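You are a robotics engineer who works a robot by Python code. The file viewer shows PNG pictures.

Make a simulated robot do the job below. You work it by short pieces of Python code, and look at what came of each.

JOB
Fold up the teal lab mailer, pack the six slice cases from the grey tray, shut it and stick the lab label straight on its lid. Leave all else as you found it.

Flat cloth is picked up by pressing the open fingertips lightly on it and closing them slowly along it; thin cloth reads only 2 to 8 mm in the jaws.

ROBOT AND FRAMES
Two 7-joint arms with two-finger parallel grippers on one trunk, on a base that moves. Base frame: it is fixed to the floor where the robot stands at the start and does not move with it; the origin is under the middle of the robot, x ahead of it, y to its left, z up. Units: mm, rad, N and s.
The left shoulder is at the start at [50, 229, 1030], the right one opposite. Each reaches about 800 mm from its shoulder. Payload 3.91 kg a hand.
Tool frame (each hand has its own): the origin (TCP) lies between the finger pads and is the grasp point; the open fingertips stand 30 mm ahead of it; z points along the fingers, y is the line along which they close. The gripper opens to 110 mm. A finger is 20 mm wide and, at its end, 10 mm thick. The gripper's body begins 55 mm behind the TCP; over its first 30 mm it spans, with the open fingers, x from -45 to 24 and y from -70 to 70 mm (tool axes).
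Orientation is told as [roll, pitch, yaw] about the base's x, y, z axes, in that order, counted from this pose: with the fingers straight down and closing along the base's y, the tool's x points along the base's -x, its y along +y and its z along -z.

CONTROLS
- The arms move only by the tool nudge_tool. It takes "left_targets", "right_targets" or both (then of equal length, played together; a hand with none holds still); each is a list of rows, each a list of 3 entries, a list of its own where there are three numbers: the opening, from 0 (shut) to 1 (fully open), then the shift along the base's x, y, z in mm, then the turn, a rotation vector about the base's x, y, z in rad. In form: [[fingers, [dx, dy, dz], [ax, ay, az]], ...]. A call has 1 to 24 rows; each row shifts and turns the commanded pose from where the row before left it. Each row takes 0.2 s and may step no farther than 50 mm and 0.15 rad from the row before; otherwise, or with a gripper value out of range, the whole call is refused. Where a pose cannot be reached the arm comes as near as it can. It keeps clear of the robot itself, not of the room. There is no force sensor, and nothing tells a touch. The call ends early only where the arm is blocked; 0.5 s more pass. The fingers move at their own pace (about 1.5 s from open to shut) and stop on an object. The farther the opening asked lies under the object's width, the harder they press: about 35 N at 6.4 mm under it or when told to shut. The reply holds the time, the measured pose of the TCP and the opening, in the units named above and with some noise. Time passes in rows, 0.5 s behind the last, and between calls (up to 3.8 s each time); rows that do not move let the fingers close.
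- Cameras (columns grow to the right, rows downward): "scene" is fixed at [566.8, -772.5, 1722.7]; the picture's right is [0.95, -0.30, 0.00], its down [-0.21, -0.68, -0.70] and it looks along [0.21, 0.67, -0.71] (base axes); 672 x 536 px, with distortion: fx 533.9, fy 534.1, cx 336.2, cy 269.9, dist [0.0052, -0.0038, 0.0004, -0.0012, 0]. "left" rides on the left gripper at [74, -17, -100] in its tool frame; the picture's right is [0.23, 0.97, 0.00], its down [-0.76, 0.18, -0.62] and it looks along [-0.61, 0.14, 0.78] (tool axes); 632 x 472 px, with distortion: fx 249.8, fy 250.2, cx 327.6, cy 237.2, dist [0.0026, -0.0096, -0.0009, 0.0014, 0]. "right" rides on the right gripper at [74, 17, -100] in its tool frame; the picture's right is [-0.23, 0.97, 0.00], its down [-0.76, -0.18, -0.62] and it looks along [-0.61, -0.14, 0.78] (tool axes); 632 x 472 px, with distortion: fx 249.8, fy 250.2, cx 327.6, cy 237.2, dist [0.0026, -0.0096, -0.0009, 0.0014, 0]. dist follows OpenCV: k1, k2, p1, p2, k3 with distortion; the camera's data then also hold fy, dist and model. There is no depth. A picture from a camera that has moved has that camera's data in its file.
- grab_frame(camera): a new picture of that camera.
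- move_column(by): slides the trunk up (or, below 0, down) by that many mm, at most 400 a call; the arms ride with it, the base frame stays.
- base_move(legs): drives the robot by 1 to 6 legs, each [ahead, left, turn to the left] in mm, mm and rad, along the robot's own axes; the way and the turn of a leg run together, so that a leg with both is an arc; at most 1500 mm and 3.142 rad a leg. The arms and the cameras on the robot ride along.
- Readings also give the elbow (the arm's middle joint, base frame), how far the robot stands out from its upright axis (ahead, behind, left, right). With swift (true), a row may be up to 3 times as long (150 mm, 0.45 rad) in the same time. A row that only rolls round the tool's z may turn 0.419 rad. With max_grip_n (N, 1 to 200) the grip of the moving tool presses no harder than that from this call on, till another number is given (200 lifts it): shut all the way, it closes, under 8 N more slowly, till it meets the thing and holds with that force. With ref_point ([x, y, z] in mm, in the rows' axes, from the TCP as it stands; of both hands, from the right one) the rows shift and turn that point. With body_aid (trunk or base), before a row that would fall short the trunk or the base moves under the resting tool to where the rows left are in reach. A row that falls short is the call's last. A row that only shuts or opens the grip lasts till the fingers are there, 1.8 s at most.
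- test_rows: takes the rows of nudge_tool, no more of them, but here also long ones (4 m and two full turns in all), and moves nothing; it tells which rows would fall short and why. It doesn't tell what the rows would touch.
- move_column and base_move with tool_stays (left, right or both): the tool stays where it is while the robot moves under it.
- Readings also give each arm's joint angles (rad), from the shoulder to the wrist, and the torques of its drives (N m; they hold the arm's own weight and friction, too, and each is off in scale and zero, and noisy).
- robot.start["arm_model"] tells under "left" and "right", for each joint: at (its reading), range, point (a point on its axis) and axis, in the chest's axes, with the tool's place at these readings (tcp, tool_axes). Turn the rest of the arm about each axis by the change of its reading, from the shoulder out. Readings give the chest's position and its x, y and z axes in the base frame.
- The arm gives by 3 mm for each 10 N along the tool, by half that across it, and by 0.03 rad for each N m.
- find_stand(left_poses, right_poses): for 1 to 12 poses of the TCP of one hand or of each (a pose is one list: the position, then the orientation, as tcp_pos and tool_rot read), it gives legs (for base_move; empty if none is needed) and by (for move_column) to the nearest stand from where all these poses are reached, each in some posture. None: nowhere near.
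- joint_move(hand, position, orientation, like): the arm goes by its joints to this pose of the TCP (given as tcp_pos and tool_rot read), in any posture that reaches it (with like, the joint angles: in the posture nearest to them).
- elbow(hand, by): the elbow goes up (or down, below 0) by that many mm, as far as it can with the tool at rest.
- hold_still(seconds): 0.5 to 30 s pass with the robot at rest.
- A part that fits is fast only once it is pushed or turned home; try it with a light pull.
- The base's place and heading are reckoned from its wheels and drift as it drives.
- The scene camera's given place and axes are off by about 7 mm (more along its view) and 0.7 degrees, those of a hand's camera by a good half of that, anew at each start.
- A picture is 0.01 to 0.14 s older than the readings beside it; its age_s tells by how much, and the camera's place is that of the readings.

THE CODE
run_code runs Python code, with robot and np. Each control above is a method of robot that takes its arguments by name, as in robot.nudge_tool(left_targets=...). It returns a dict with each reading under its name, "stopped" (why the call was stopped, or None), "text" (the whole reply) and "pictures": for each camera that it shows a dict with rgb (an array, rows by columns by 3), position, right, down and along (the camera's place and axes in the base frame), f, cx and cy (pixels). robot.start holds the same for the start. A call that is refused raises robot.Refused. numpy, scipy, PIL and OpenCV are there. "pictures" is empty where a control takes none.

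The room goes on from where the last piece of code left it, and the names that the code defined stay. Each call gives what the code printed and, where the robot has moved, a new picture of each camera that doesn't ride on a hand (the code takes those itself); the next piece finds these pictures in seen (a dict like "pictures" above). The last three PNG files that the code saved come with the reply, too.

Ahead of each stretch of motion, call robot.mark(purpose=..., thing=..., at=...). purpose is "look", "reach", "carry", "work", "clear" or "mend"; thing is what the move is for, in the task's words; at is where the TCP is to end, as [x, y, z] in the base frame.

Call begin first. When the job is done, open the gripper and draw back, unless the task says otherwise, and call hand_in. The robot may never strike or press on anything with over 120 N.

Request:
begin()

```text
The code runs in /workdir/runs/start0.
t: 0.0
left_tcp_pos: [343.9, 414.9, 1155.3]
left_tool_rot: [0.001, 0.0, 0.0]
left_opening: 109.8
left_joint angles: [-0.01, 2.246, 0.431, 1.527, 2.278, -1.922, 0.243]
left_joint torques: [7.45, 9.38, 3.02, -2.98, 0.03, -0.07, -0.04]
left_elbow: [68.4, 467.2, 1229.9]
right_tcp_pos: [415.1, -32.4, 1137.3]
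right_tool_rot: [0.002, 0.0, -0.002]
right_opening: 110.1
right_joint angles: [2.114, 0.23, -1.351, 1.3, -1.108, 2.011, -1.906]
right_joint torques: [10.97, 1.77, 4.51, -1.02, -0.09, 0.03, 0.01]
right_elbow: [310.1, -279.8, 1193.6]
trunk travel left (down, up): [-250.0, 253.0]
robot x, y, heading: [0.8, -4.7, 0.004]
stands out: [460.0, 295.0, 534.0, 348.0]
chest position: [0.6, -0.3, 1030.7]
chest axes: [[1.0, 0.0, 0.0], [0.0, 1.0, 0.0], [0.0, 0.0, 1.0]]
at 0 s; pictures: scene
```

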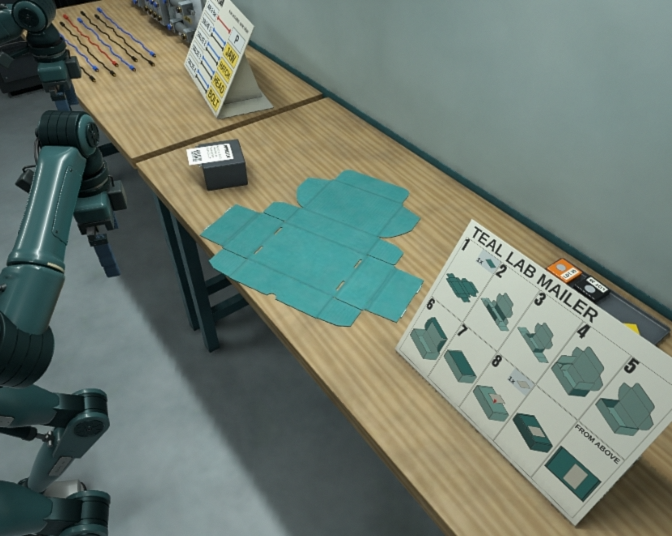

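```python
from PIL import Image
import cv2, json
print(robot.start.keys())
print(json.dumps(robot.start['arm_model'],default=str))
P={}
for c in ['scene','left','right']:
    r=robot.grab_frame(camera=c)
    P[c]=r['pictures'][c]
    print(c,{k:v for k,v in P[c].items() if k!='rgb'})
Image.fromarray(P['scene']['rgb']).resize((672*2,536*2),Image.LANCZOS).save('scene.png')
Image.fromarray(P['left']['rgb']).resize((632*2,472*2),Image.LANCZOS).save('left.png')
Image.fromarray(P['right']['rgb']).resize((632*2,472*2),Image.LANCZOS).save('right.png')
```

```text
dict_keys(['stopped', 'text', 't', 'left_tcp_pos', 'left_tool_rot', 'left_opening', 'left_joint angles', 'left_joint torques', 'left_elbow', 'right_tcp_pos', 'right_tool_rot', 'right_opening', 'right_joint angles', 'right_joint torques', 'right_elbow', 'trunk travel left (down, up)', 'robot x, y, heading', 'stands out', 'chest position', 'chest axes', 'pictures', 'arm_model'])
{"left": {"at": [-0.00977, 2.24554, 0.4304, 1.52646, 2.27835, -1.92213, 0.24278], "range": [[-1.15192, 2.96706], [-0.40143, 2.56563], [-2.56563, 2.56563], [0.03491, 2.51327], [-2.86234, 2.86234], [-2.00713, 2.00713], [-3.00197, 3.00197]], "point": [[50.0, 164.6, 0.0], [50.0, 229.0, 0.0], [50.6, 301.6, 58.1], [70.1, 465.9, 200.0], [156.9, 460.0, 245.2], [342.8, 414.0, 315.5], [342.8, 413.9, 260.5]], "axis": [[0.0, -1.0, 0.0], [1.0, 0.0, -0.0097], [-0.0061, -0.7809, -0.6246], [0.4103, 0.5677, -0.7137], [-0.9113, 0.2258, -0.3443], [-0.2407, -0.9706, 0.0004], [-0.0001, 0.0004, 1.0]], "slides": [false, false, false, false, false, false, false], "tcp": [342.8, 413.9, 125.5], "tool_axes": [[-1.0, 0.0003, -0.0001], [0.0003, 1.0, -0.0004], [0.0001, -0.0004, -1.0]]}, "right": {"at": [2.11412, 0.22986, -1.35141, 1.29975, -1.10811, 2.00992, -1.9066], "range":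 [[-1.15192, 2.96706], [-0.40143, 2.56563], [-2.56563, 2.56563], [0.03491, 2.51327], [-2.86234, 2.86234], [-2.00713, 2.00713], [-3.00197, 3.00197]], "point": [[50.0, -164.6, 0.0], [50.0, -229.0, 0.0], [127.5, -250.2, 46.8], [309.9, -280.6, 162.1], [354.2, -208.0, 211.0], [415.0, -33.7, 297.7], [415.0, -33.7, 242.7]], "axis": [[0.0, -1.0, 0.0], [0.5171, 0.0, -0.856], [0.8335, -0.2278, 0.5035], [-0.5471, -0.2119, 0.8098], [0.2981, 0.8547, 0.4251], [-0.9441, 0.3295, -0.0004], [0.0003, -0.0003, -1.0]], "slides": [false, false, false, false, false, false, false], "tcp": [415.1, -33.7, 107.7], "tool_axes": [[-1.0, 0.0, -0.0003], [0.0, 1.0, -0.0003], [0.0003, -0.0003, -1.0]]}}
scene {'position': array([ 566.8, -772.5, 1722.7]), 'right': array([ 0.955 , -0.2965,  0.    ]), 'down': array([-0.2106, -0.6783, -0.7039]), 'along': array([ 0.2087,  0.6723, -0.7103]), 'f': 533.9, 'cx': 336.2, 'cy': 269.9, 'fy': 534.1, 'dist': array([ 0.0052, -0.0038,  0.0004, -0.0012,  0.    ]), 'model': 'radial', 'age_s': 0.089}
left {'position': array([ 268.8,  398.1, 1256.5]), 'right': array([-2.262e-01,  9.741e-01, -9.000e-04]), 'down': array([0.7616, 0.1774, 0.6234]), 'along': array([ 0.6074,  0.1403, -0.782 ]), 'f': 249.8, 'cx': 327.6, 'cy': 237.2, 'fy': 250.2, 'dist': array([ 0.0026, -0.0096, -0.0009,  0.0014,  0.    ]), 'model': 'radial', 'age_s': 0.014}
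right {'position': array([ 342.1,  -16.2, 1238.2]), 'right': array([ 2.269e-01,  9.739e-01, -3.000e-04]), 'down': array([ 0.7604, -0.1769,  0.6249]), 'along': array([ 0.6085, -0.142 , -0.7807]), 'f': 249.8, 'cx': 327.6, 'cy': 237.2, 'fy': 250.2, 'dist': array([ 0.0026, -0.0096, -0.0009,  0.0014,  0.    ]), 'model': 'radial', 'age_s': 0.026}
at 0 s; pictures: scene.png, left.png, right.png
```

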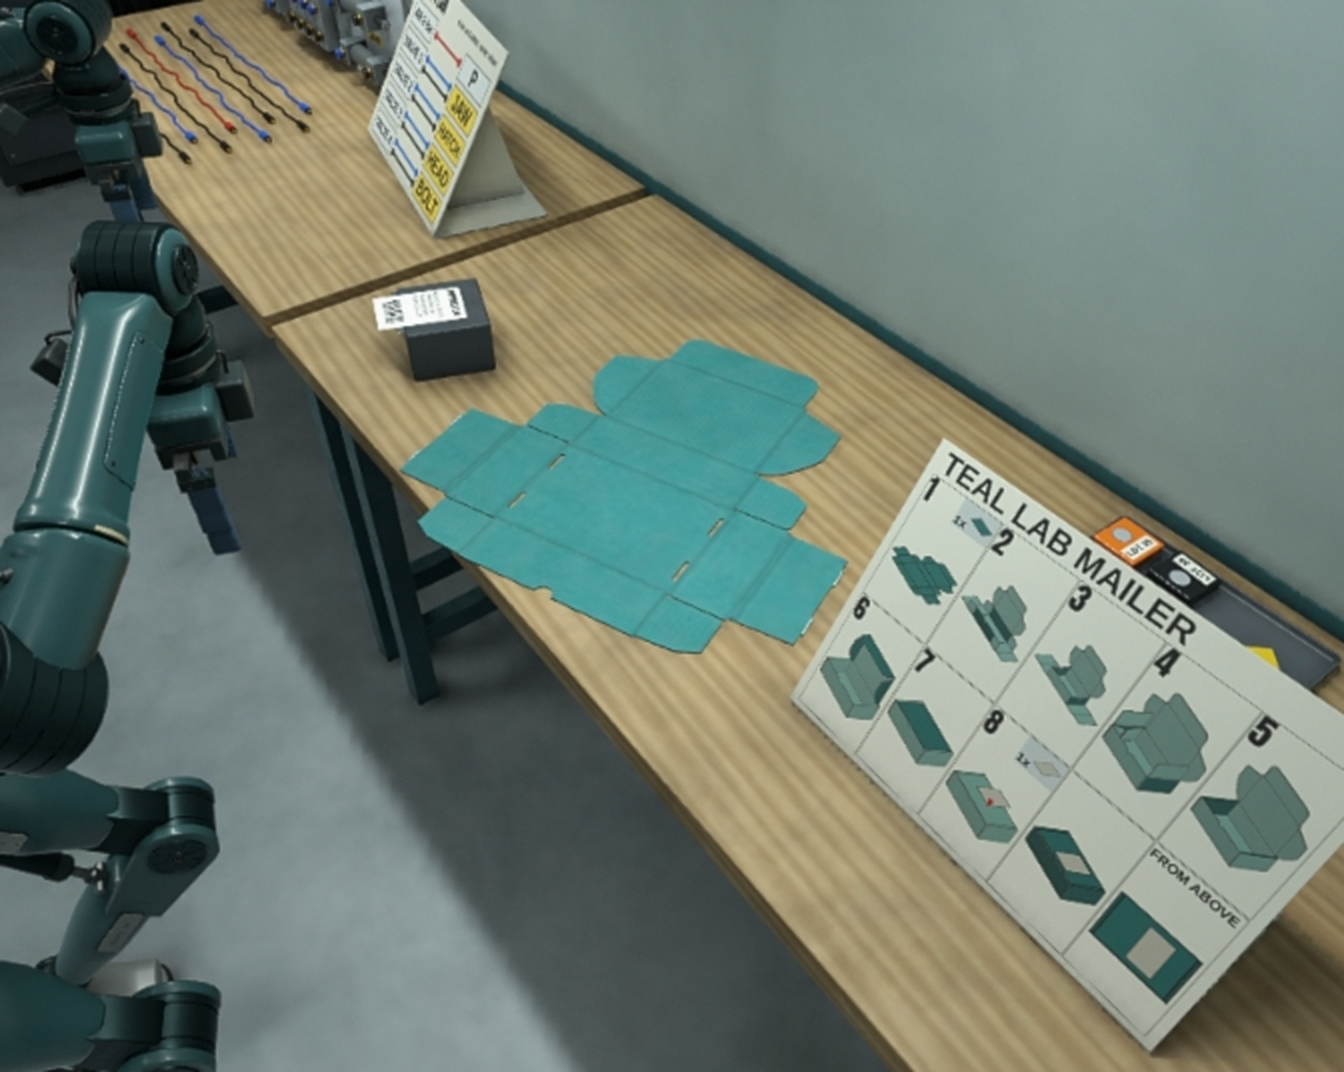

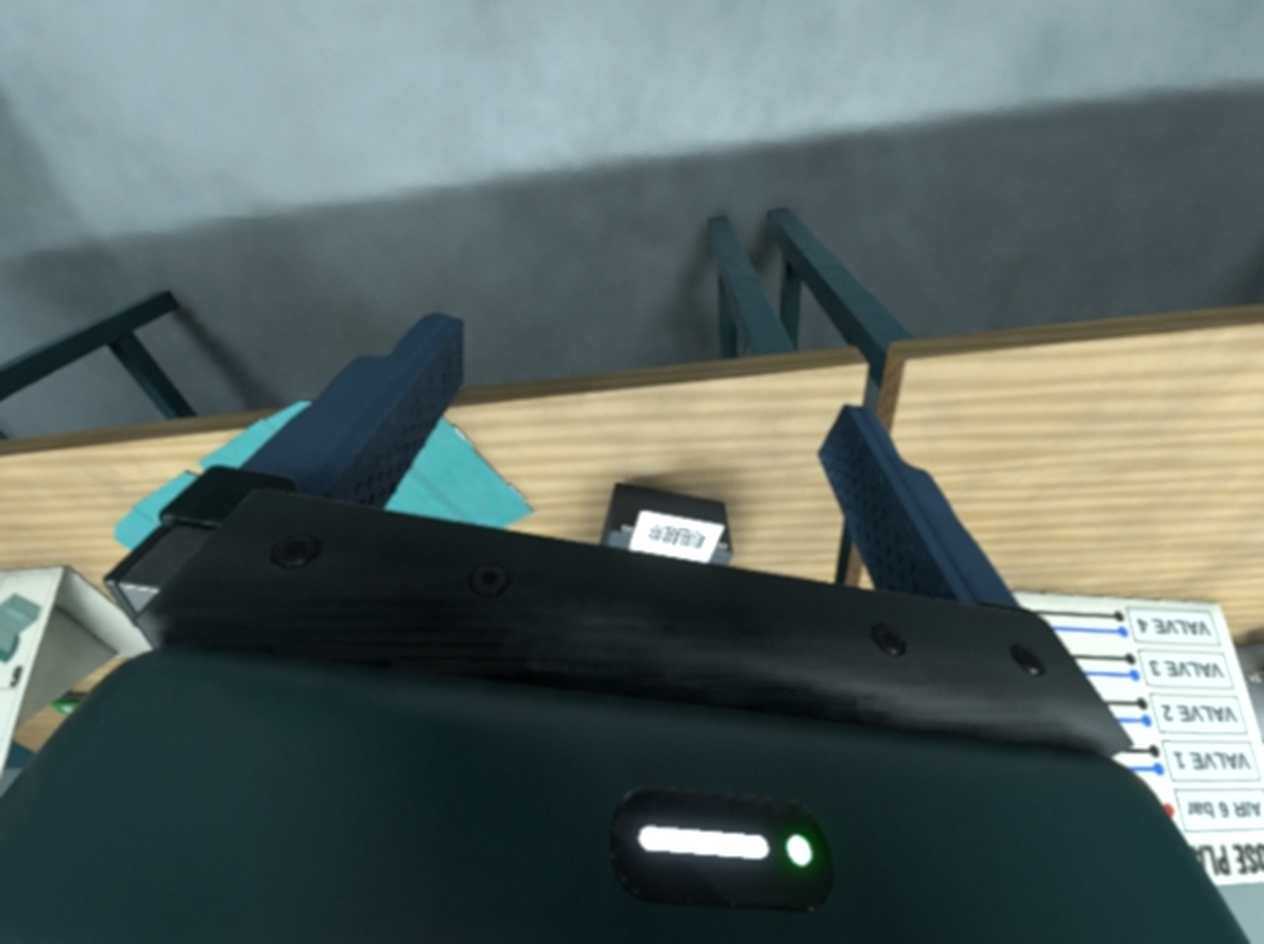

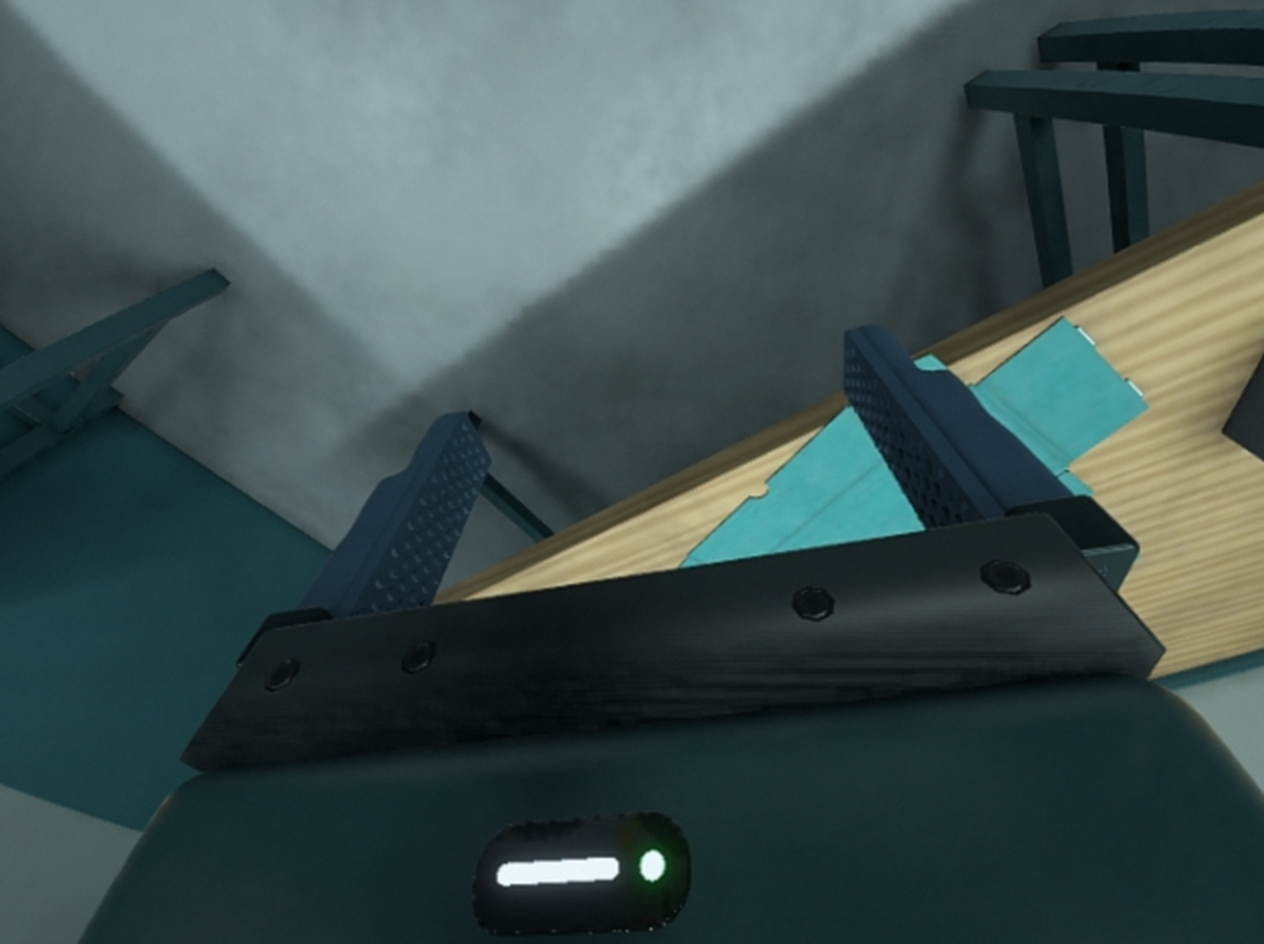

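```python
def avg(cam,n=8):
    ims=[];
    for i in range(n):
        p=robot.grab_frame(camera=cam)['pictures'][cam]
        ims.append(p['rgb'].astype(np.float32))
    q=dict(p); q['rgb']=np.clip(np.mean(ims,0),0,255).astype(np.uint8); q['f32']=np.mean(ims,0)
    return q
S0=avg('scene',16)
r=robot.grab_frame(camera='scene'); print(r['text'])
def crop(p,x0,y0,x1,y1,s,name):
    im=p['rgb'] if isinstance(p,dict) else p
    c=cv2.resize(im[y0:y1,x0:x1],None,fx=s,fy=s,interpolation=cv2.INTER_CUBIC)
    Image.fromarray(c).save(name); return c
crop(S0,390,210,672,536,4,'card.png')
crop(S0,180,130,440,340,5,'blank.png')
```

```text
taken
at 0 s; pictures: card.png, blank.png
```

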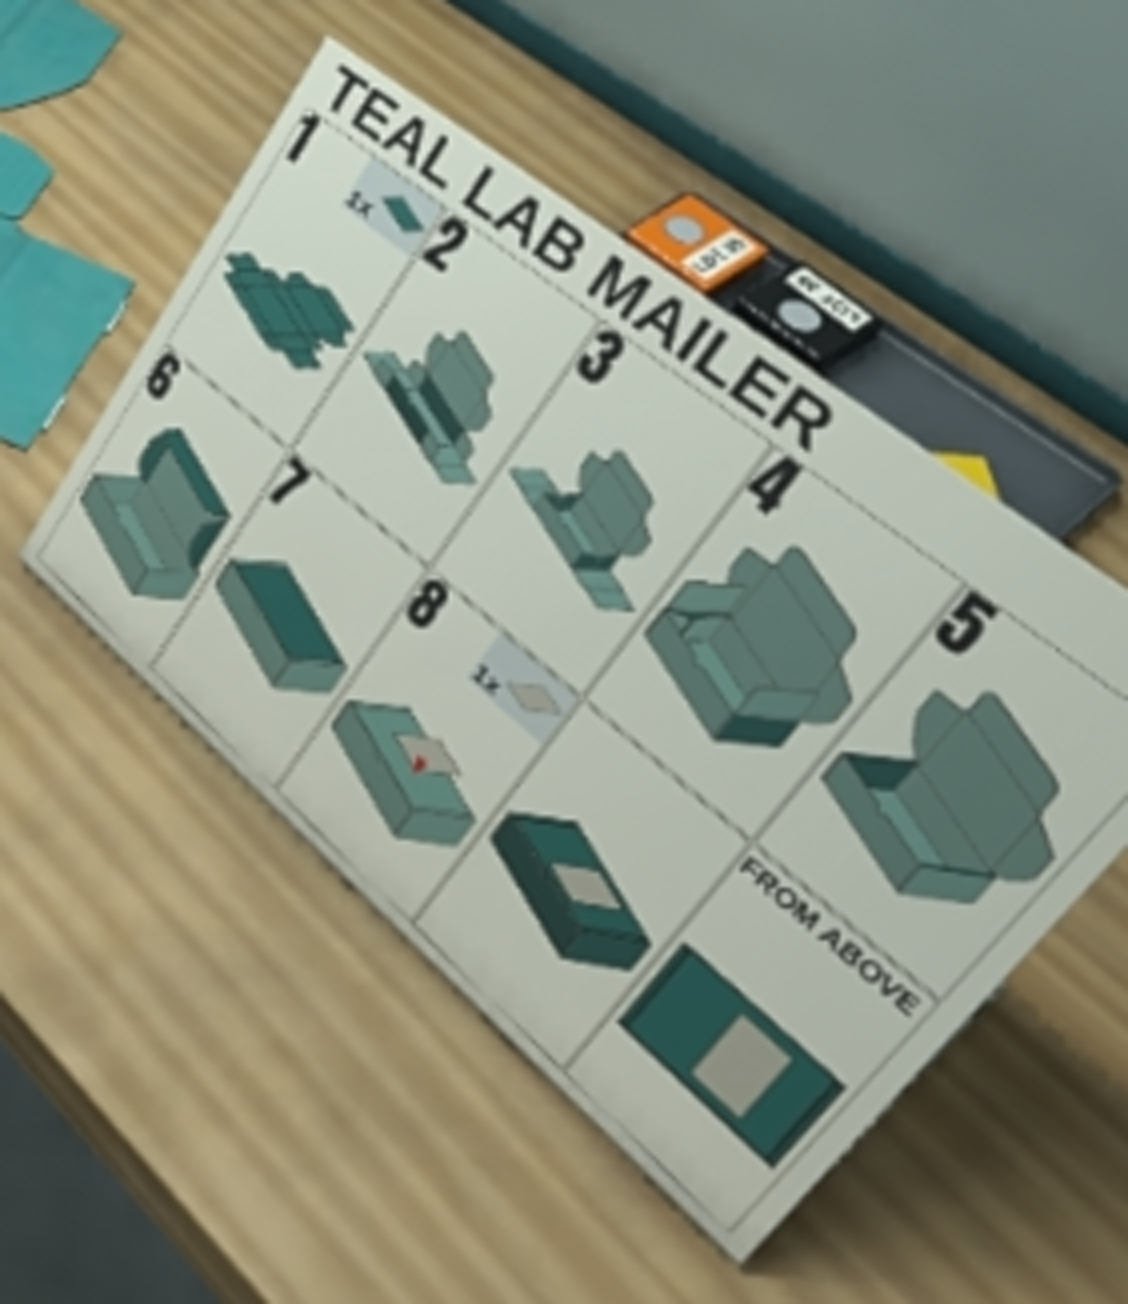

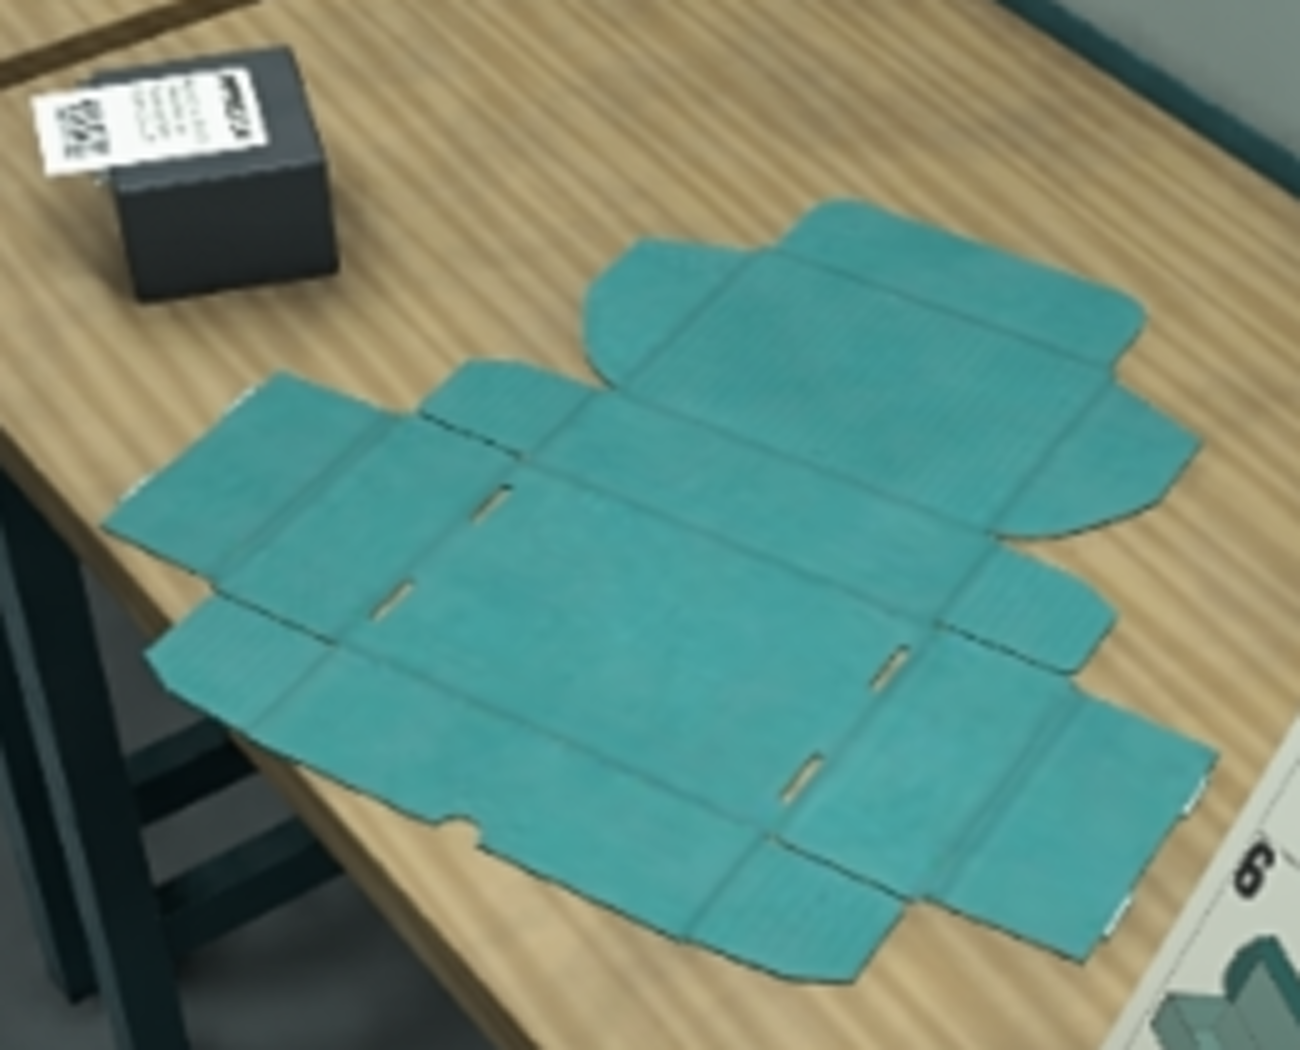

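```python
L0=avg('left',8); R0=avg('right',8)
def camR(p):
    Rm=np.array([p['right'],p['down'],p['along']]).T
    u,s,vt=np.linalg.svd(Rm); return u@vt
def K(p): return np.array([[p['f'],0,p['cx']],[0,p['fy'],p['cy']],[0,0,1.]])
def ray(p,uv):
    n=cv2.undistortPoints(np.array([[uv]],float),K(p),np.array(p['dist'],float))[0,0]
    d=camR(p)@np.array([n[0],n[1],1.]); return np.array(p['position'],float),d/np.linalg.norm(d)
def onz(p,uv,z):
    o,d=ray(p,uv); return o+d*(z-o[2])/d[2]
def proj(p,X):
    X=np.atleast_2d(np.array(X,float)); Xc=(X-p['position'])@camR(p)
    uv,_=cv2.projectPoints(Xc,np.zeros(3),np.zeros(3),K(p),np.array(p['dist'],float)); return uv[:,0]
def tri(obs):
    A=np.zeros((3,3));b=np.zeros(3);rs=[ray(p,uv) for p,uv in obs]
    for o,d in rs:
        M=np.eye(3)-np.outer(d,d);A+=M;b+=M@o
    X=np.linalg.solve(A,b)
    return X,[float(np.linalg.norm(np.cross(X-o,d))) for o,d in rs]
def gcrop(p,x0,y0,x1,y1,s,name,step=10,pts=None):
    im=p['rgb'] if isinstance(p,dict) else p
    c=cv2.resize(im[y0:y1,x0:x1],None,fx=s,fy=s,interpolation=cv2.INTER_CUBIC).copy()
    for x in range((x0//step+1)*step,x1,step):
        X=int((x-x0+0.5)*s); cv2.line(c,(X,0),(X,8),(255,255,0),1)
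        if x%(2*step)==0: cv2.putText(c,str(x),(X-12,22),cv2.FONT_HERSHEY_SIMPLEX,0.4,(255,255,0),1)
    for y in range((y0//step+1)*step,y1,step):
        Y=int((y-y0+0.5)*s); cv2.line(c,(0,Y),(8,Y),(255,255,0),1)
        if y%(2*step)==0: cv2.putText(c,str(y),(10,Y+4),cv2.FONT_HERSHEY_SIMPLEX,0.4,(255,255,0),1)
    if pts is not None:
        for u,v in pts: cv2.circle(c,(int((u-x0+.5)*s),int((v-y0+.5)*s)),3,(255,0,0),1)
    Image.fromarray(c).save(name); return c
def c2p(x0,y0,s,X,Y): return (x0+(X+.5)/s-.5,y0+(Y+.5)/s-.5)
gcrop(R0,330,130,632,300,4,'r.png')
gcrop(L0,30,160,400,300,4,'l.png')
```

```text
at 0 s; pictures: r.png, l.png
```

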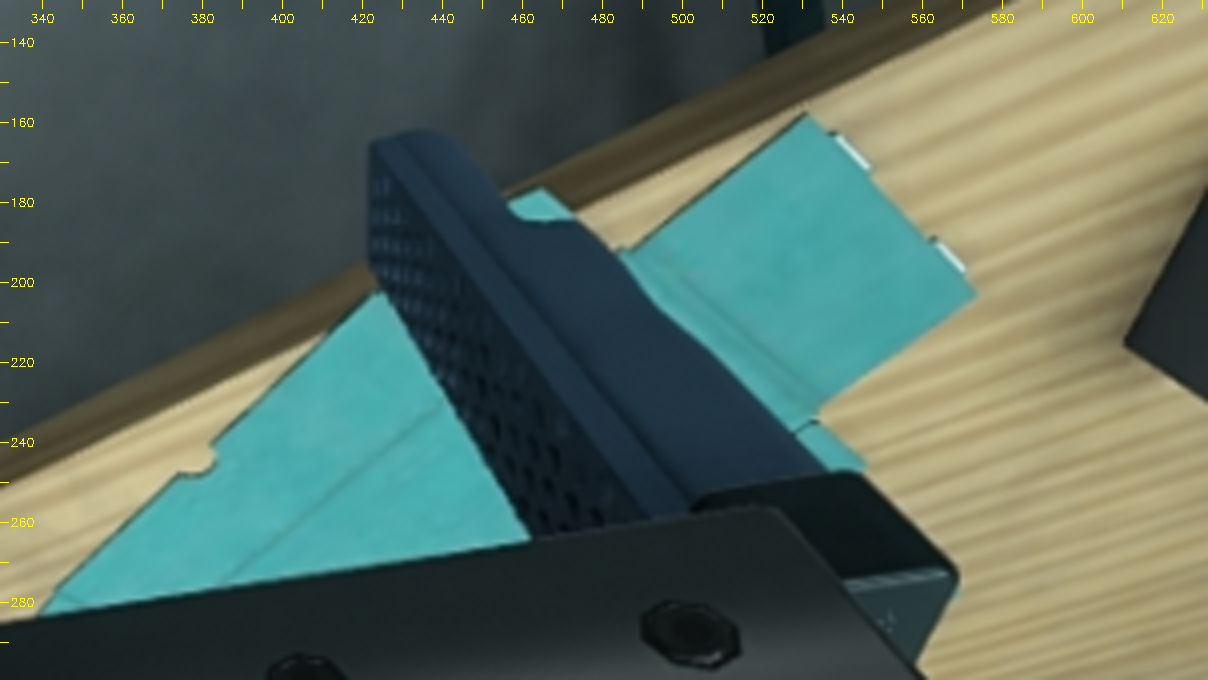

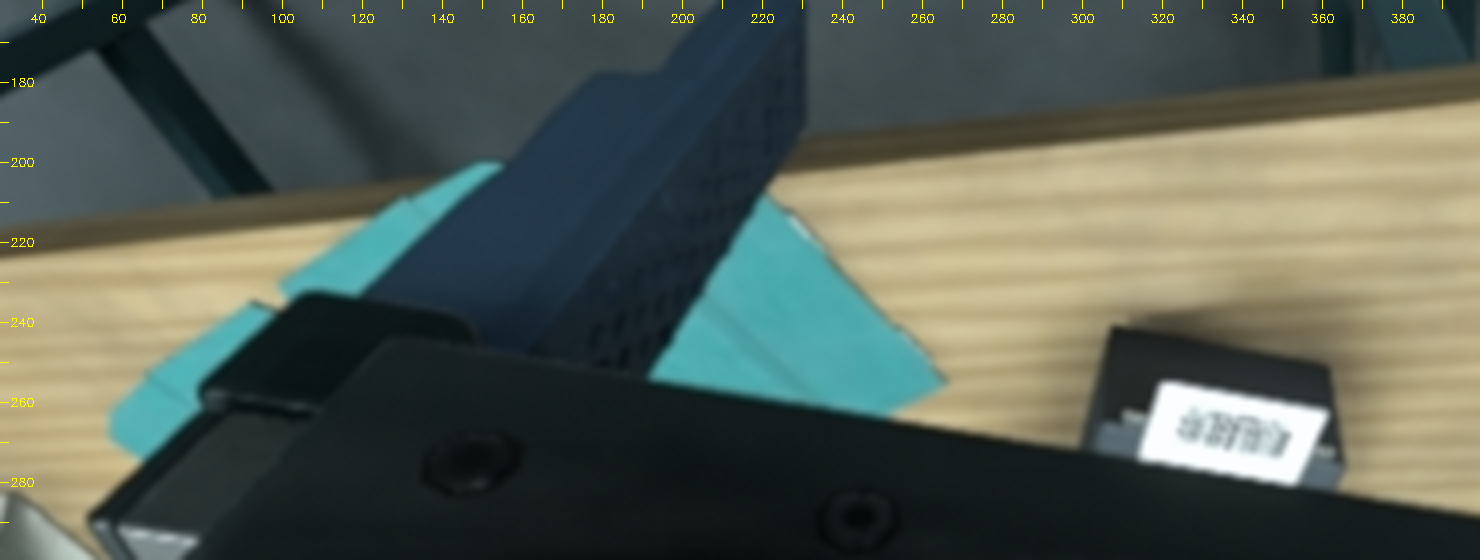

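```python
s=lambda X,Y:c2p(180,130,5,X,Y)
rr=lambda X,Y:c2p(330,130,4,X,Y)
ll=lambda X,Y:c2p(30,160,4,X,Y)
print('roll L front',tri([(S0,s(101,525)),(R0,rr(806,113))]))
print('roll L back',tri([(S0,s(278,371)),(R0,rr(976,295)),(L0,ll(948,381))]))
print('roll L back SR',tri([(S0,s(278,371)),(R0,rr(976,295))]))
print('roll L back SL',tri([(S0,s(278,371)),(L0,ll(948,381))]))
print('roll L back RL',tri([(R0,rr(976,295)),(L0,ll(948,381))]))
print('ear FL',tri([(S0,s(144,654)),(R0,rr(542,187))]))
print('notch',tri([(S0,s(480,846)),(R0,rr(178,475))]))
print('label',tri([(S0,s(31,95)),(L0,ll(1329,409))]))
print('label',tri([(S0,s(47,175)),(L0,ll(1161,381))]))
print('block',tri([(S0,s(137,301)),(L0,ll(1113,326)),(R0,rr(1124,344))]))
```

```text
roll L front (array([541.55009192, 239.0583682 , 879.73142648]), [3.4620023437603566, 3.462002343760179])
roll L back (array([648.4201319 , 348.48414249, 865.41522399]), [7.167538348548684, 7.544880679393264, 4.465190379598006])
roll L back SR (array([640.88605507, 328.25593456, 881.28041367]), [2.5832101308549498, 2.583210130855067])
roll L back SL (array([644.56392312, 351.35698665, 864.26256995]), [4.1512816283166805, 4.151281628316748])
roll L back RL (array([659.22483243, 352.13525082, 858.29837849]), [2.6061925998832947, 2.606192599883357])
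ear FL (array([550.19172166, 148.4503115 , 877.21270108]), [4.7777916463490735, 4.7777916463490335])
notch (array([671.72882705,  -3.86606881, 869.38681139]), [5.1791983811139035, 5.179198381113728])
label (array([551.14165941, 523.92547572, 940.59233618]), [2.69902410926851, 2.699024109268573])
label (array([551.61404086, 448.92833667, 939.35115395]), [3.5914855798079754, 3.591485579808042])
block (array([609.7638984 , 403.00742121, 886.39455905]), [30.062261913712025, 39.342320887408576, 61.45806819763132])
at 0 s; pictures: none, as the robot has not moved
```

```python
def topview(p,z,x0,x1,y0,y1,s,name=None,step=50,org=(0,0),ang=0.0):
    # picture up = +x, picture left = +y  (in a frame at org, turned by ang)
    H=int((x1-x0)*s);W=int((y1-y0)*s)
    xs=x1-(np.arange(H)+.5)/s; ys=y1-(np.arange(W)+.5)/s
    X,Y=np.meshgrid(xs,ys,indexing='ij')
    c,sn=np.cos(ang),np.sin(ang)
    Xw=org[0]+c*X-sn*Y; Yw=org[1]+sn*X+c*Y
    Pw=np.stack([Xw.ravel(),Yw.ravel(),np.full(X.size,z)],1)
    Xc=(Pw-p['position'])@camR(p)
    x=Xc[:,0]/Xc[:,2];y=Xc[:,1]/Xc[:,2];r2=x*x+y*y
    k1,k2,p1,p2,k3=p['dist'];f=1+k1*r2+k2*r2*r2
    xd=x*f+2*p1*x*y+p2*(r2+2*x*x);yd=y*f+p1*(r2+2*y*y)+2*p2*x*y
    u=p['f']*xd+p['cx'];v=p['fy']*yd+p['cy']
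    bad=(Xc[:,2]<=1)|(r2>4);u[bad]=-10;v[bad]=-10
    im=cv2.remap(p['rgb'],u.reshape(H,W).astype(np.float32),v.reshape(H,W).astype(np.float32),cv2.INTER_CUBIC).copy()
    if step:
        for gx in range(int(np.ceil(x0/step))*step,int(x1),step):
            r_=int((x1-gx)*s); cv2.line(im,(0,r_),(12,r_),(255,255,0),1); cv2.putText(im,str(gx),(14,r_+4),cv2.FONT_HERSHEY_SIMPLEX,0.4,(255,255,0),1)
            for gy in range(int(np.ceil(y0/step))*step,int(y1),step):
                cv2.circle(im,(int((y1-gy)*s),r_),1,(255,0,0),-1)
        for gy in range(int(np.ceil(y0/step))*step,int(y1),step):
            c_=int((y1-gy)*s); cv2.line(im,(c_,0),(c_,12),(255,255,0),1); cv2.putText(im,str(gy),(c_-12,26),cv2.FONT_HERSHEY_SIMPLEX,0.4,(255,255,0),1)
    if name: Image.fromarray(im).save(name)
    return im
topview(S0,872,400,1400,-700,800,0.9,'top.png',100)
topview(S0,872,480,1130,-300,420,1.8,'top2.png',50);
```

```text
at 0 s; pictures: top.png, top2.png
```

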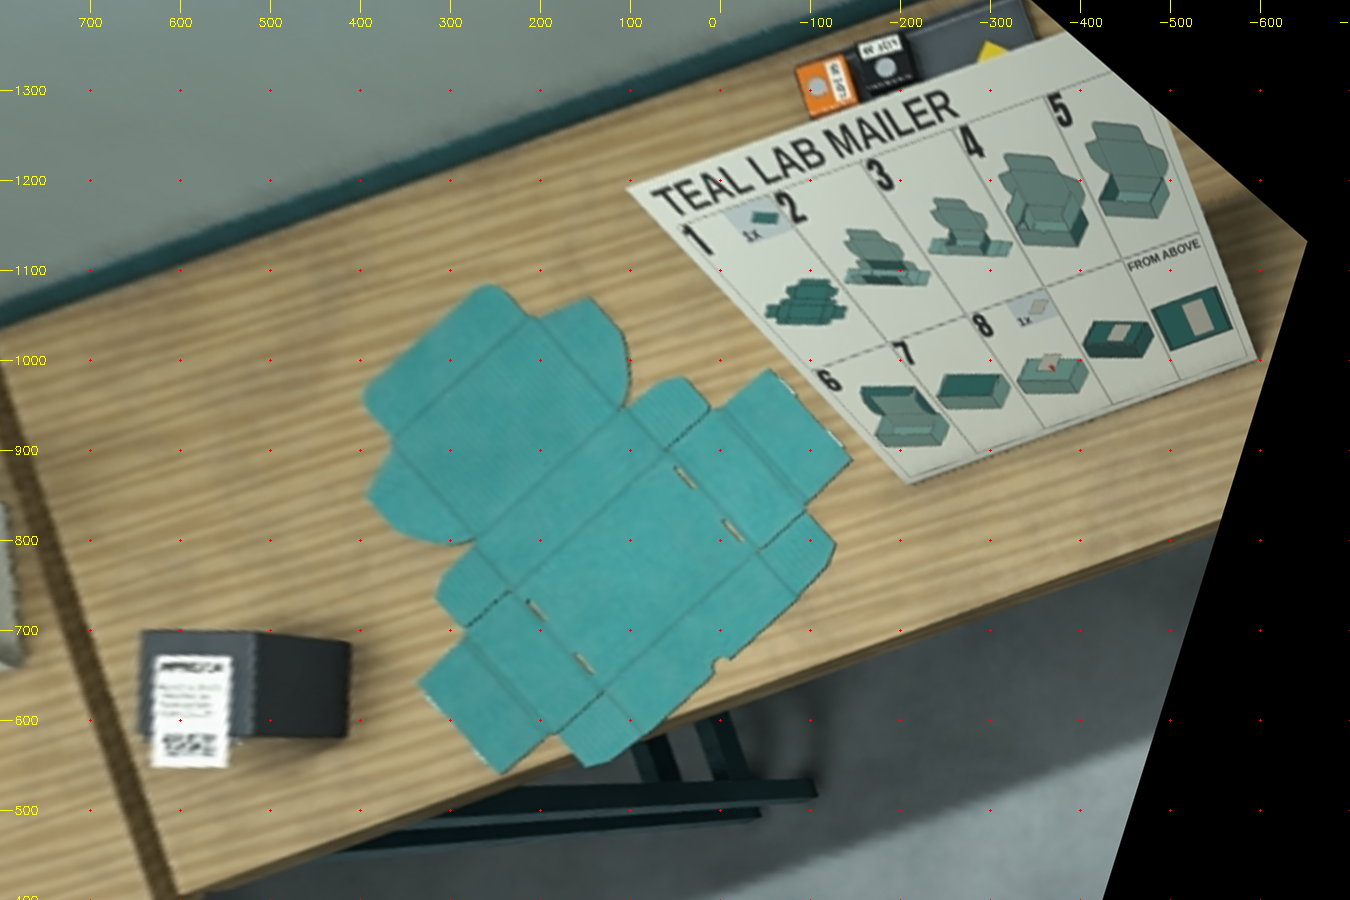

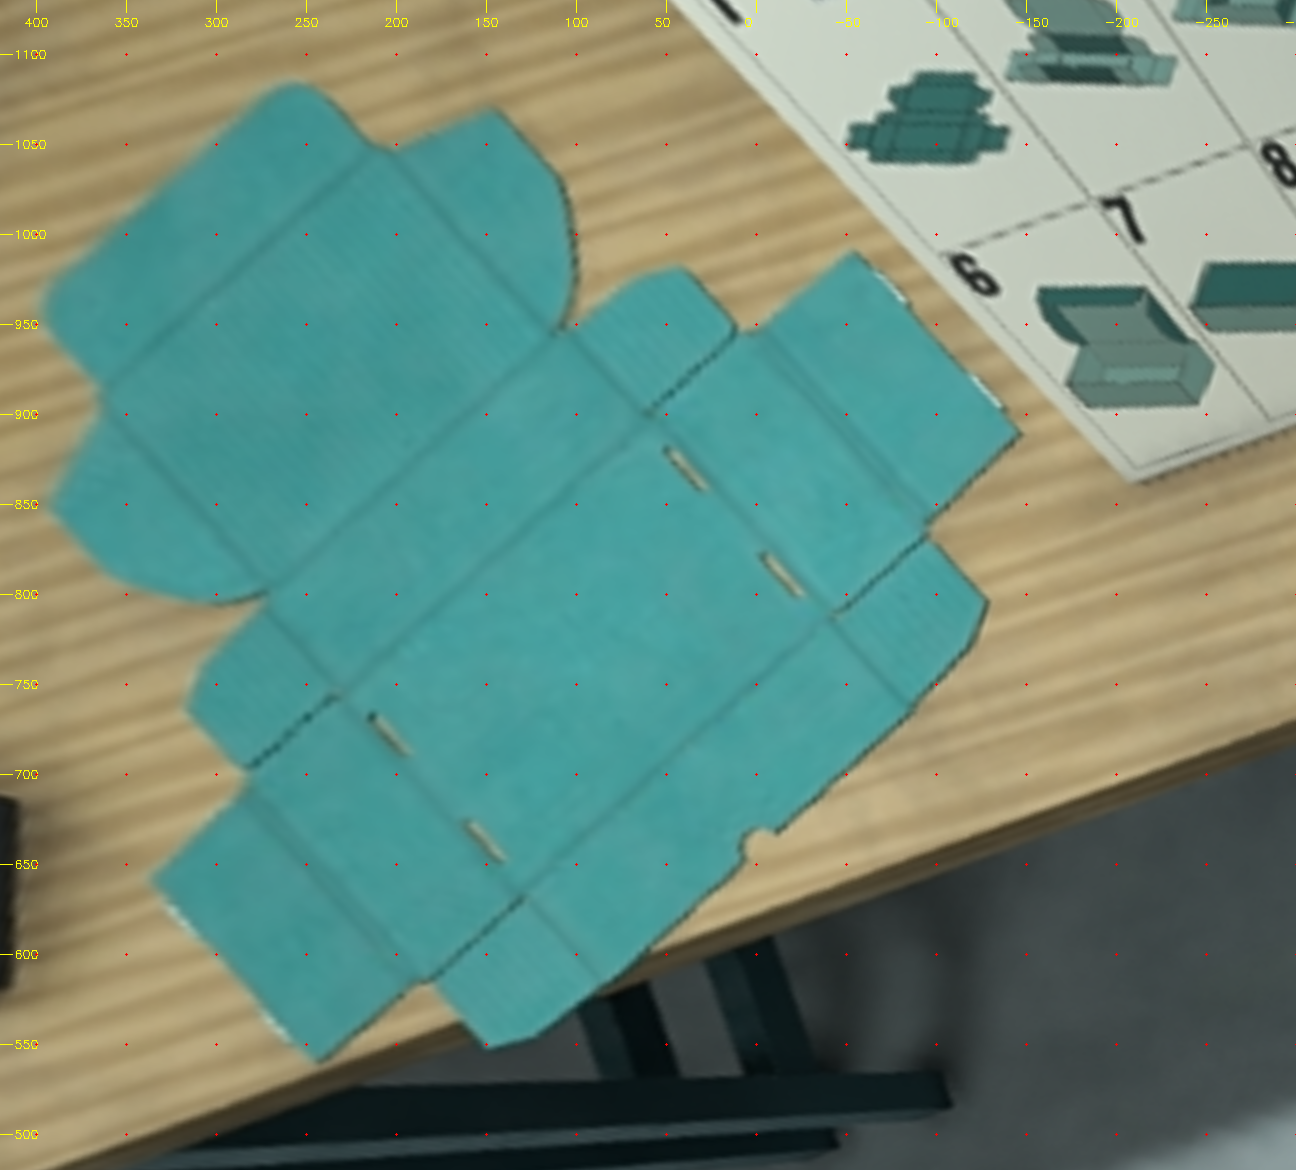

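```python
topview(S0,872,-170,370,-290,290,2.2,'top2.png',20,org=(765.7,94.7),ang=np.radians(42))
# rectify card
src=np.array([c2p(390,210,4,328,37),c2p(390,210,4,22,558),c2p(390,210,4,744,1266)],np.float32)
# card: 4 inner points
a=[c2p(390,210,4,312,112),c2p(390,210,4,40,556),c2p(390,210,4,730,1230),c2p(390,210,4,965,585)]
dst=np.array([[0,0],[0,800],[1500,800],[1200,0]],np.float32)+[30,140]
Hm=cv2.getPerspectiveTransform(np.array(a,np.float32),dst.astype(np.float32))
w=cv2.warpPerspective(S0['rgb'],Hm,(1600,1000),flags=cv2.INTER_LANCZOS4)
Image.fromarray(w).save('card.png')
gcrop(S0,530,240,672,360,8,'tray.png')
```

```text
at 0 s; pictures: top2.png, card.png, tray.png
```

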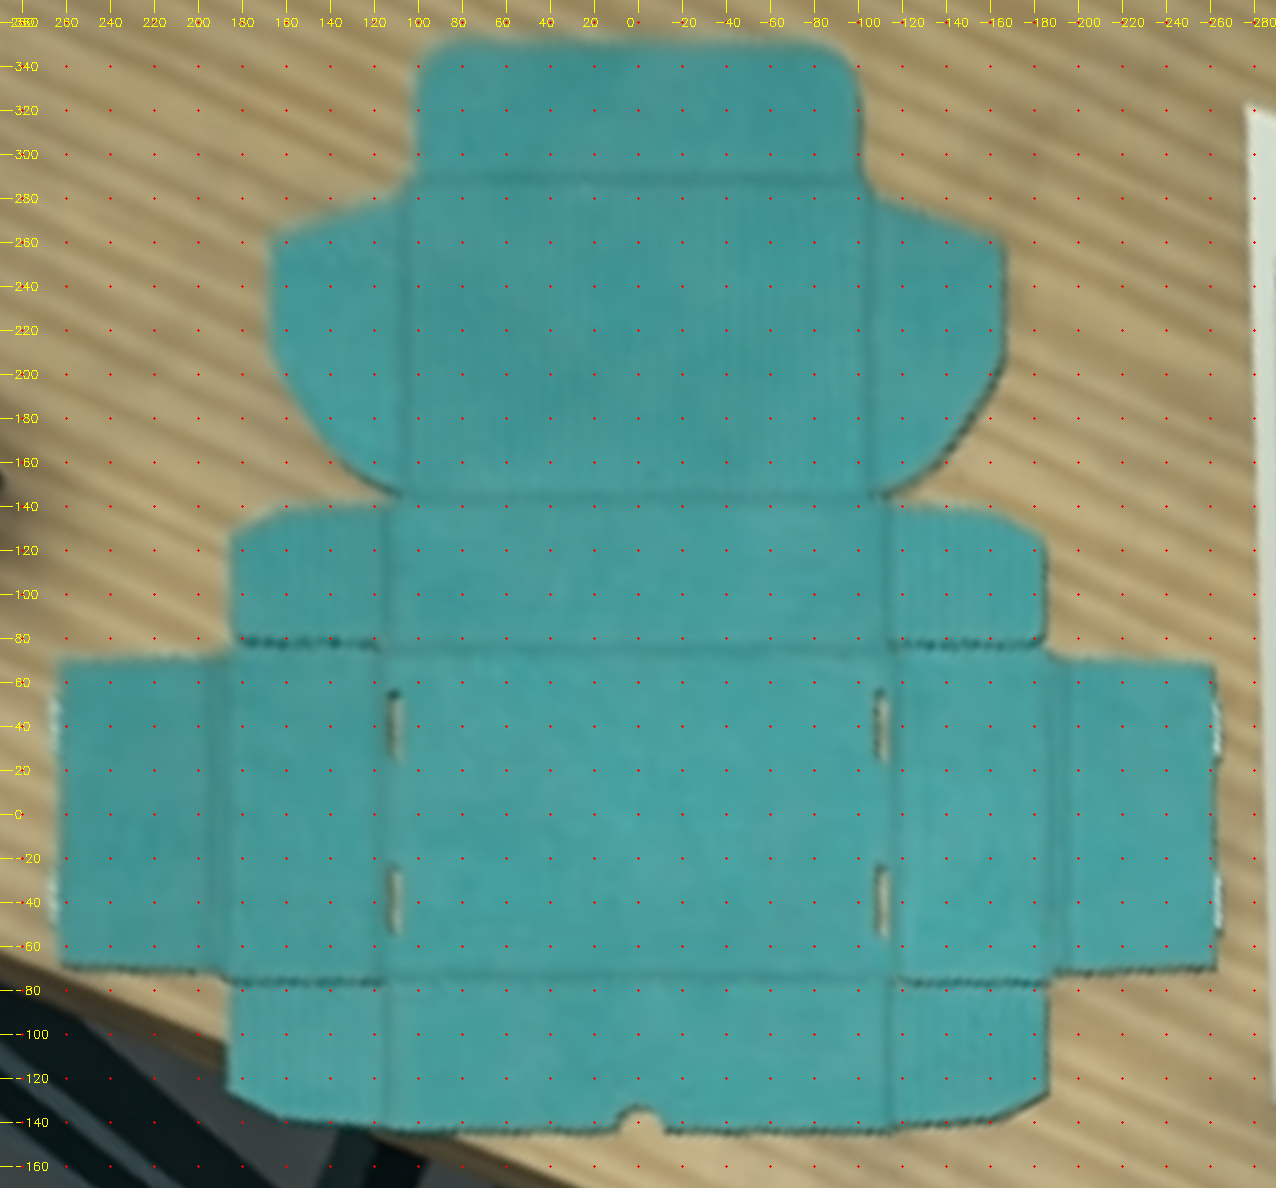

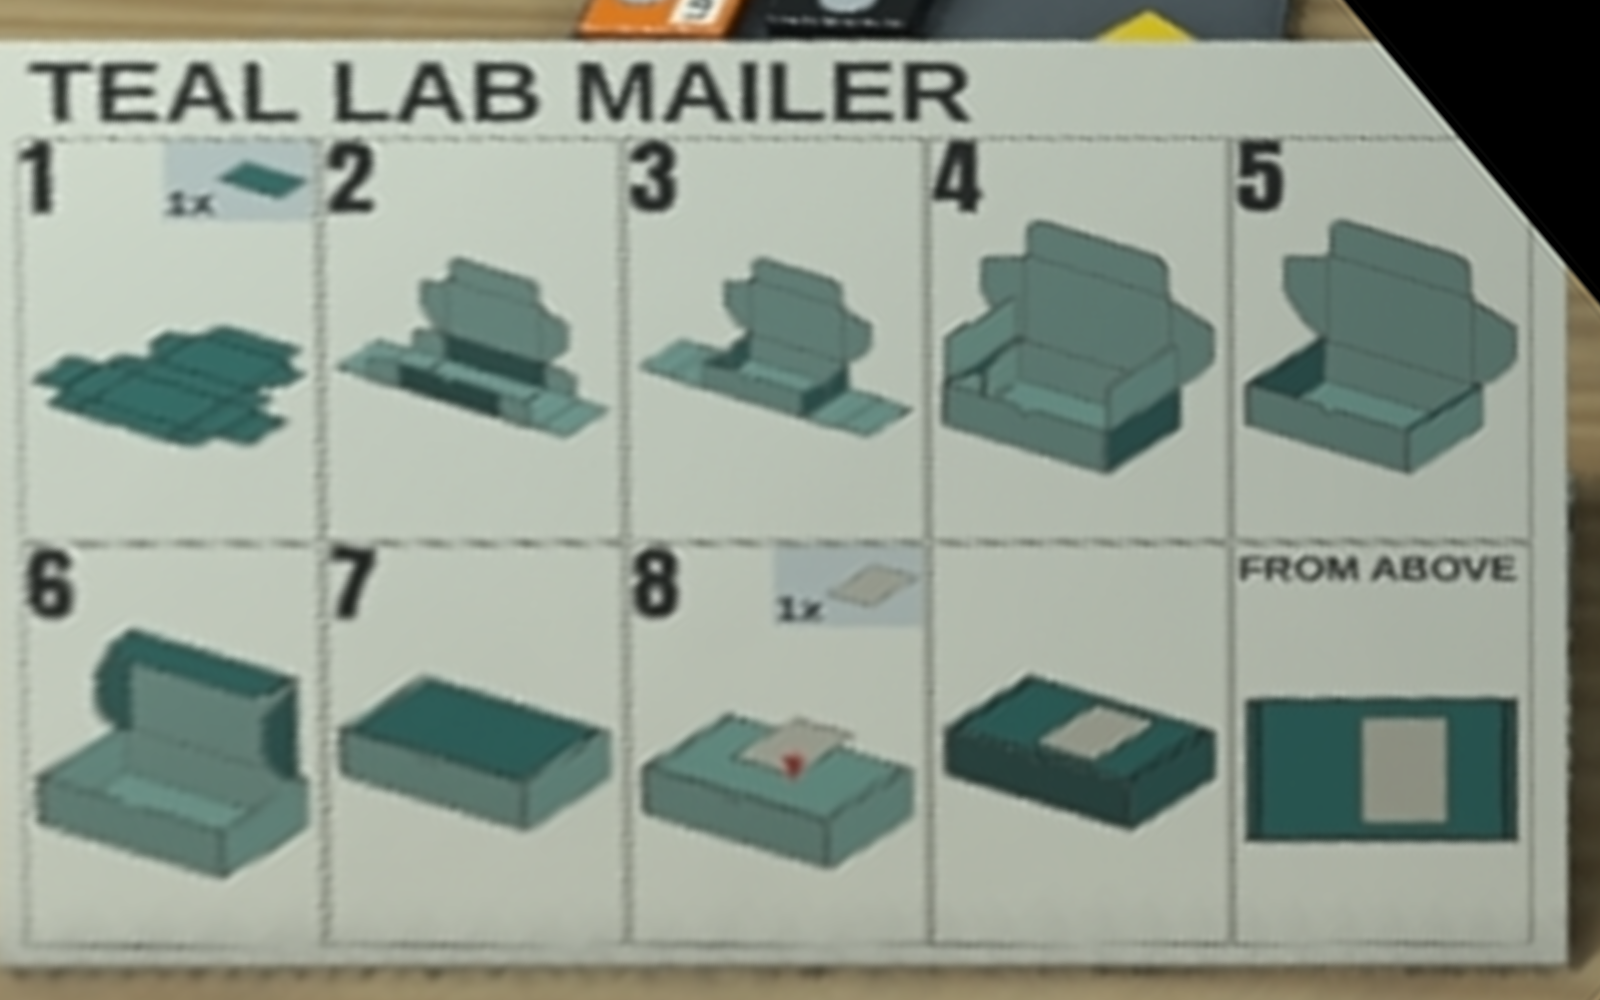

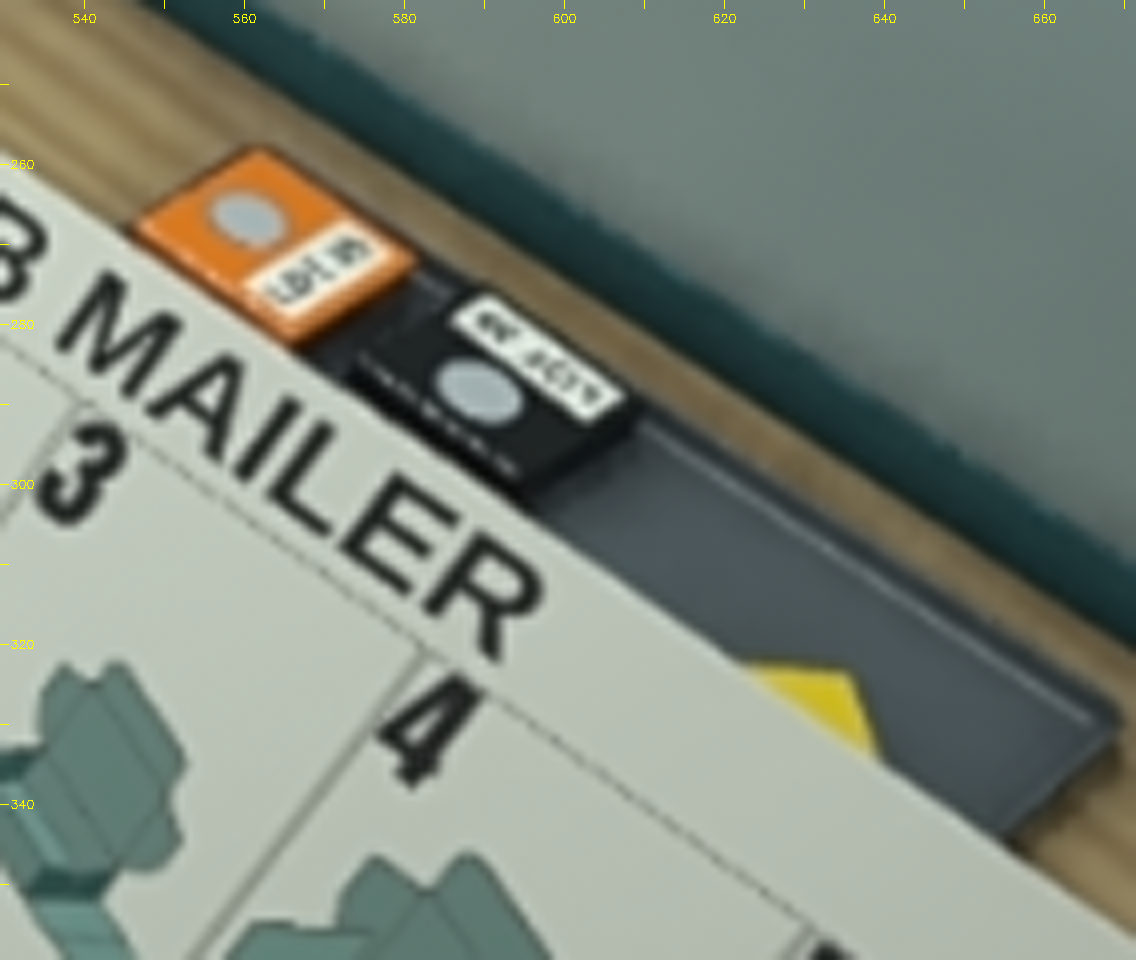

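```python
ZT=872
cc=lambda X,Y:c2p(390,210,4,X,Y)
BL=onz(S0,cc(22,565),ZT);BR=onz(S0,cc(744,1268),ZT)
e=(BR-BL)/np.linalg.norm(BR-BL)
o,d=ray(S0,cc(328,37)); TL=o+d*((BL-o)@e)/(d@e)
print('card',BL,BR,np.linalg.norm(BR-BL),TL,np.linalg.norm(TL-BL),np.degrees(np.arctan2(e[0],-e[1])))
for uv in [(136.5,163),(200,245),(300,371),(454,536),(329,97),(672,356)]:
    X=onz(S0,uv,ZT); print(uv,X.round(0), 'n',(X[:2]@[0.940,0.340]).round(0),'t',(X[:2]@[-0.340,0.940]).round(0))
from scipy.spatial.transform import Rotation as Rot
from scipy.optimize import least_squares
AM=robot.start['arm_model']
def fk(side,q,full=False):
    m=AM[side];T=np.eye(4);pts=[];axs=[]
    for i in range(7):
        a=np.array(m['axis'][i]);a=a/np.linalg.norm(a);p=np.array(m['point'][i])
        pts.append(T[:3,:3]@p+T[:3,3]);axs.append(T[:3,:3]@a)
        th=q[i]-m['at'][i];Kx=np.array([[0,-a[2],a[1]],[a[2],0,-a[0]],[-a[1],a[0],0]])
        R=np.eye(3)+np.sin(th)*Kx+(1-np.cos(th))*Kx@Kx
        Ti=np.eye(4);Ti[:3,:3]=R;Ti[:3,3]=p-R@p;T=T@Ti
    P=T[:3,:3]@np.array(m['tcp'])+T[:3,3];R=T[:3,:3]@np.array(m['tool_axes']).T
    return (P,R,np.array(pts),np.array(axs)) if full else (P,R)
for sd in ['left','right']:
    P_,R_,pts,axs=fk(sd,np.array([0,0,0,0.035,0,0,0.]),True);print(sd,P_.round(0),R_.round(2),pts.round(0),axs.round(2))
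gcrop(S0,0,0,140,536,2,'robot.png')
gcrop(S0,60,180,150,290,9,'grip.png')
```

```text
card [ 860.66921849 -213.6394316   872.        ] [1001.80482999 -599.14386099  872.        ] 410.5276189431062 [1001.39505376 -162.11881264 1129.7270026 ] 298.12974149135846 20.1079981283158
(136.5, 163) [409. 599. 872.] n 588.0 t 424.0
(200, 245) [536. 206. 872.] n 574.0 t 12.0
(300, 371) [ 672. -204.  872.] n 562.0 t -420.0
(454, 536) [ 819. -556.  872.] n 581.0 t -802.0
(329, 97) [1033.  807.  872.] n 1245.0 t 408.0
(672, 356) [1368. -384.  872.] n 1156.0 t -826.0
left [  67.  229. -800.] [[-1.   -0.    0.04]
 [-0.    1.   -0.  ]
 [-0.04 -0.   -1.  ]] [[  50.  165.    0.]
 [  50.  229.    0.]
 [  50.  229.  -93.]
 [  70.  229. -310.]
 [  53.  229. -407.]
 [  61.  229. -611.]
 [  63.  229. -666.]] [[ 0.   -1.    0.  ]
 [ 1.    0.    0.  ]
 [-0.    0.    1.  ]
 [-0.   -1.    0.  ]
 [-0.04  0.    1.  ]
 [ 0.   -1.    0.  ]
 [-0.04  0.    1.  ]]
right [  67. -229. -800.] [[-1.    0.    0.04]
 [ 0.    1.    0.  ]
 [-0.04  0.   -1.  ]] [[  50. -165.    0.]
 [  50. -229.    0.]
 [  50. -229.  -93.]
 [  70. -229. -310.]
 [  53. -229. -407.]
 [  61. -229. -610.]
 [  62. -229. -665.]] [[ 0.   -1.    0.  ]
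 [-1.    0.   -0.  ]
 [ 0.    0.   -1.  ]
 [ 0.   -1.   -0.  ]
 [ 0.04  0.   -1.  ]
 [-0.   -1.   -0.  ]
 [ 0.04  0.   -1.  ]]
at 0 s; pictures: robot.png, grip.png
```

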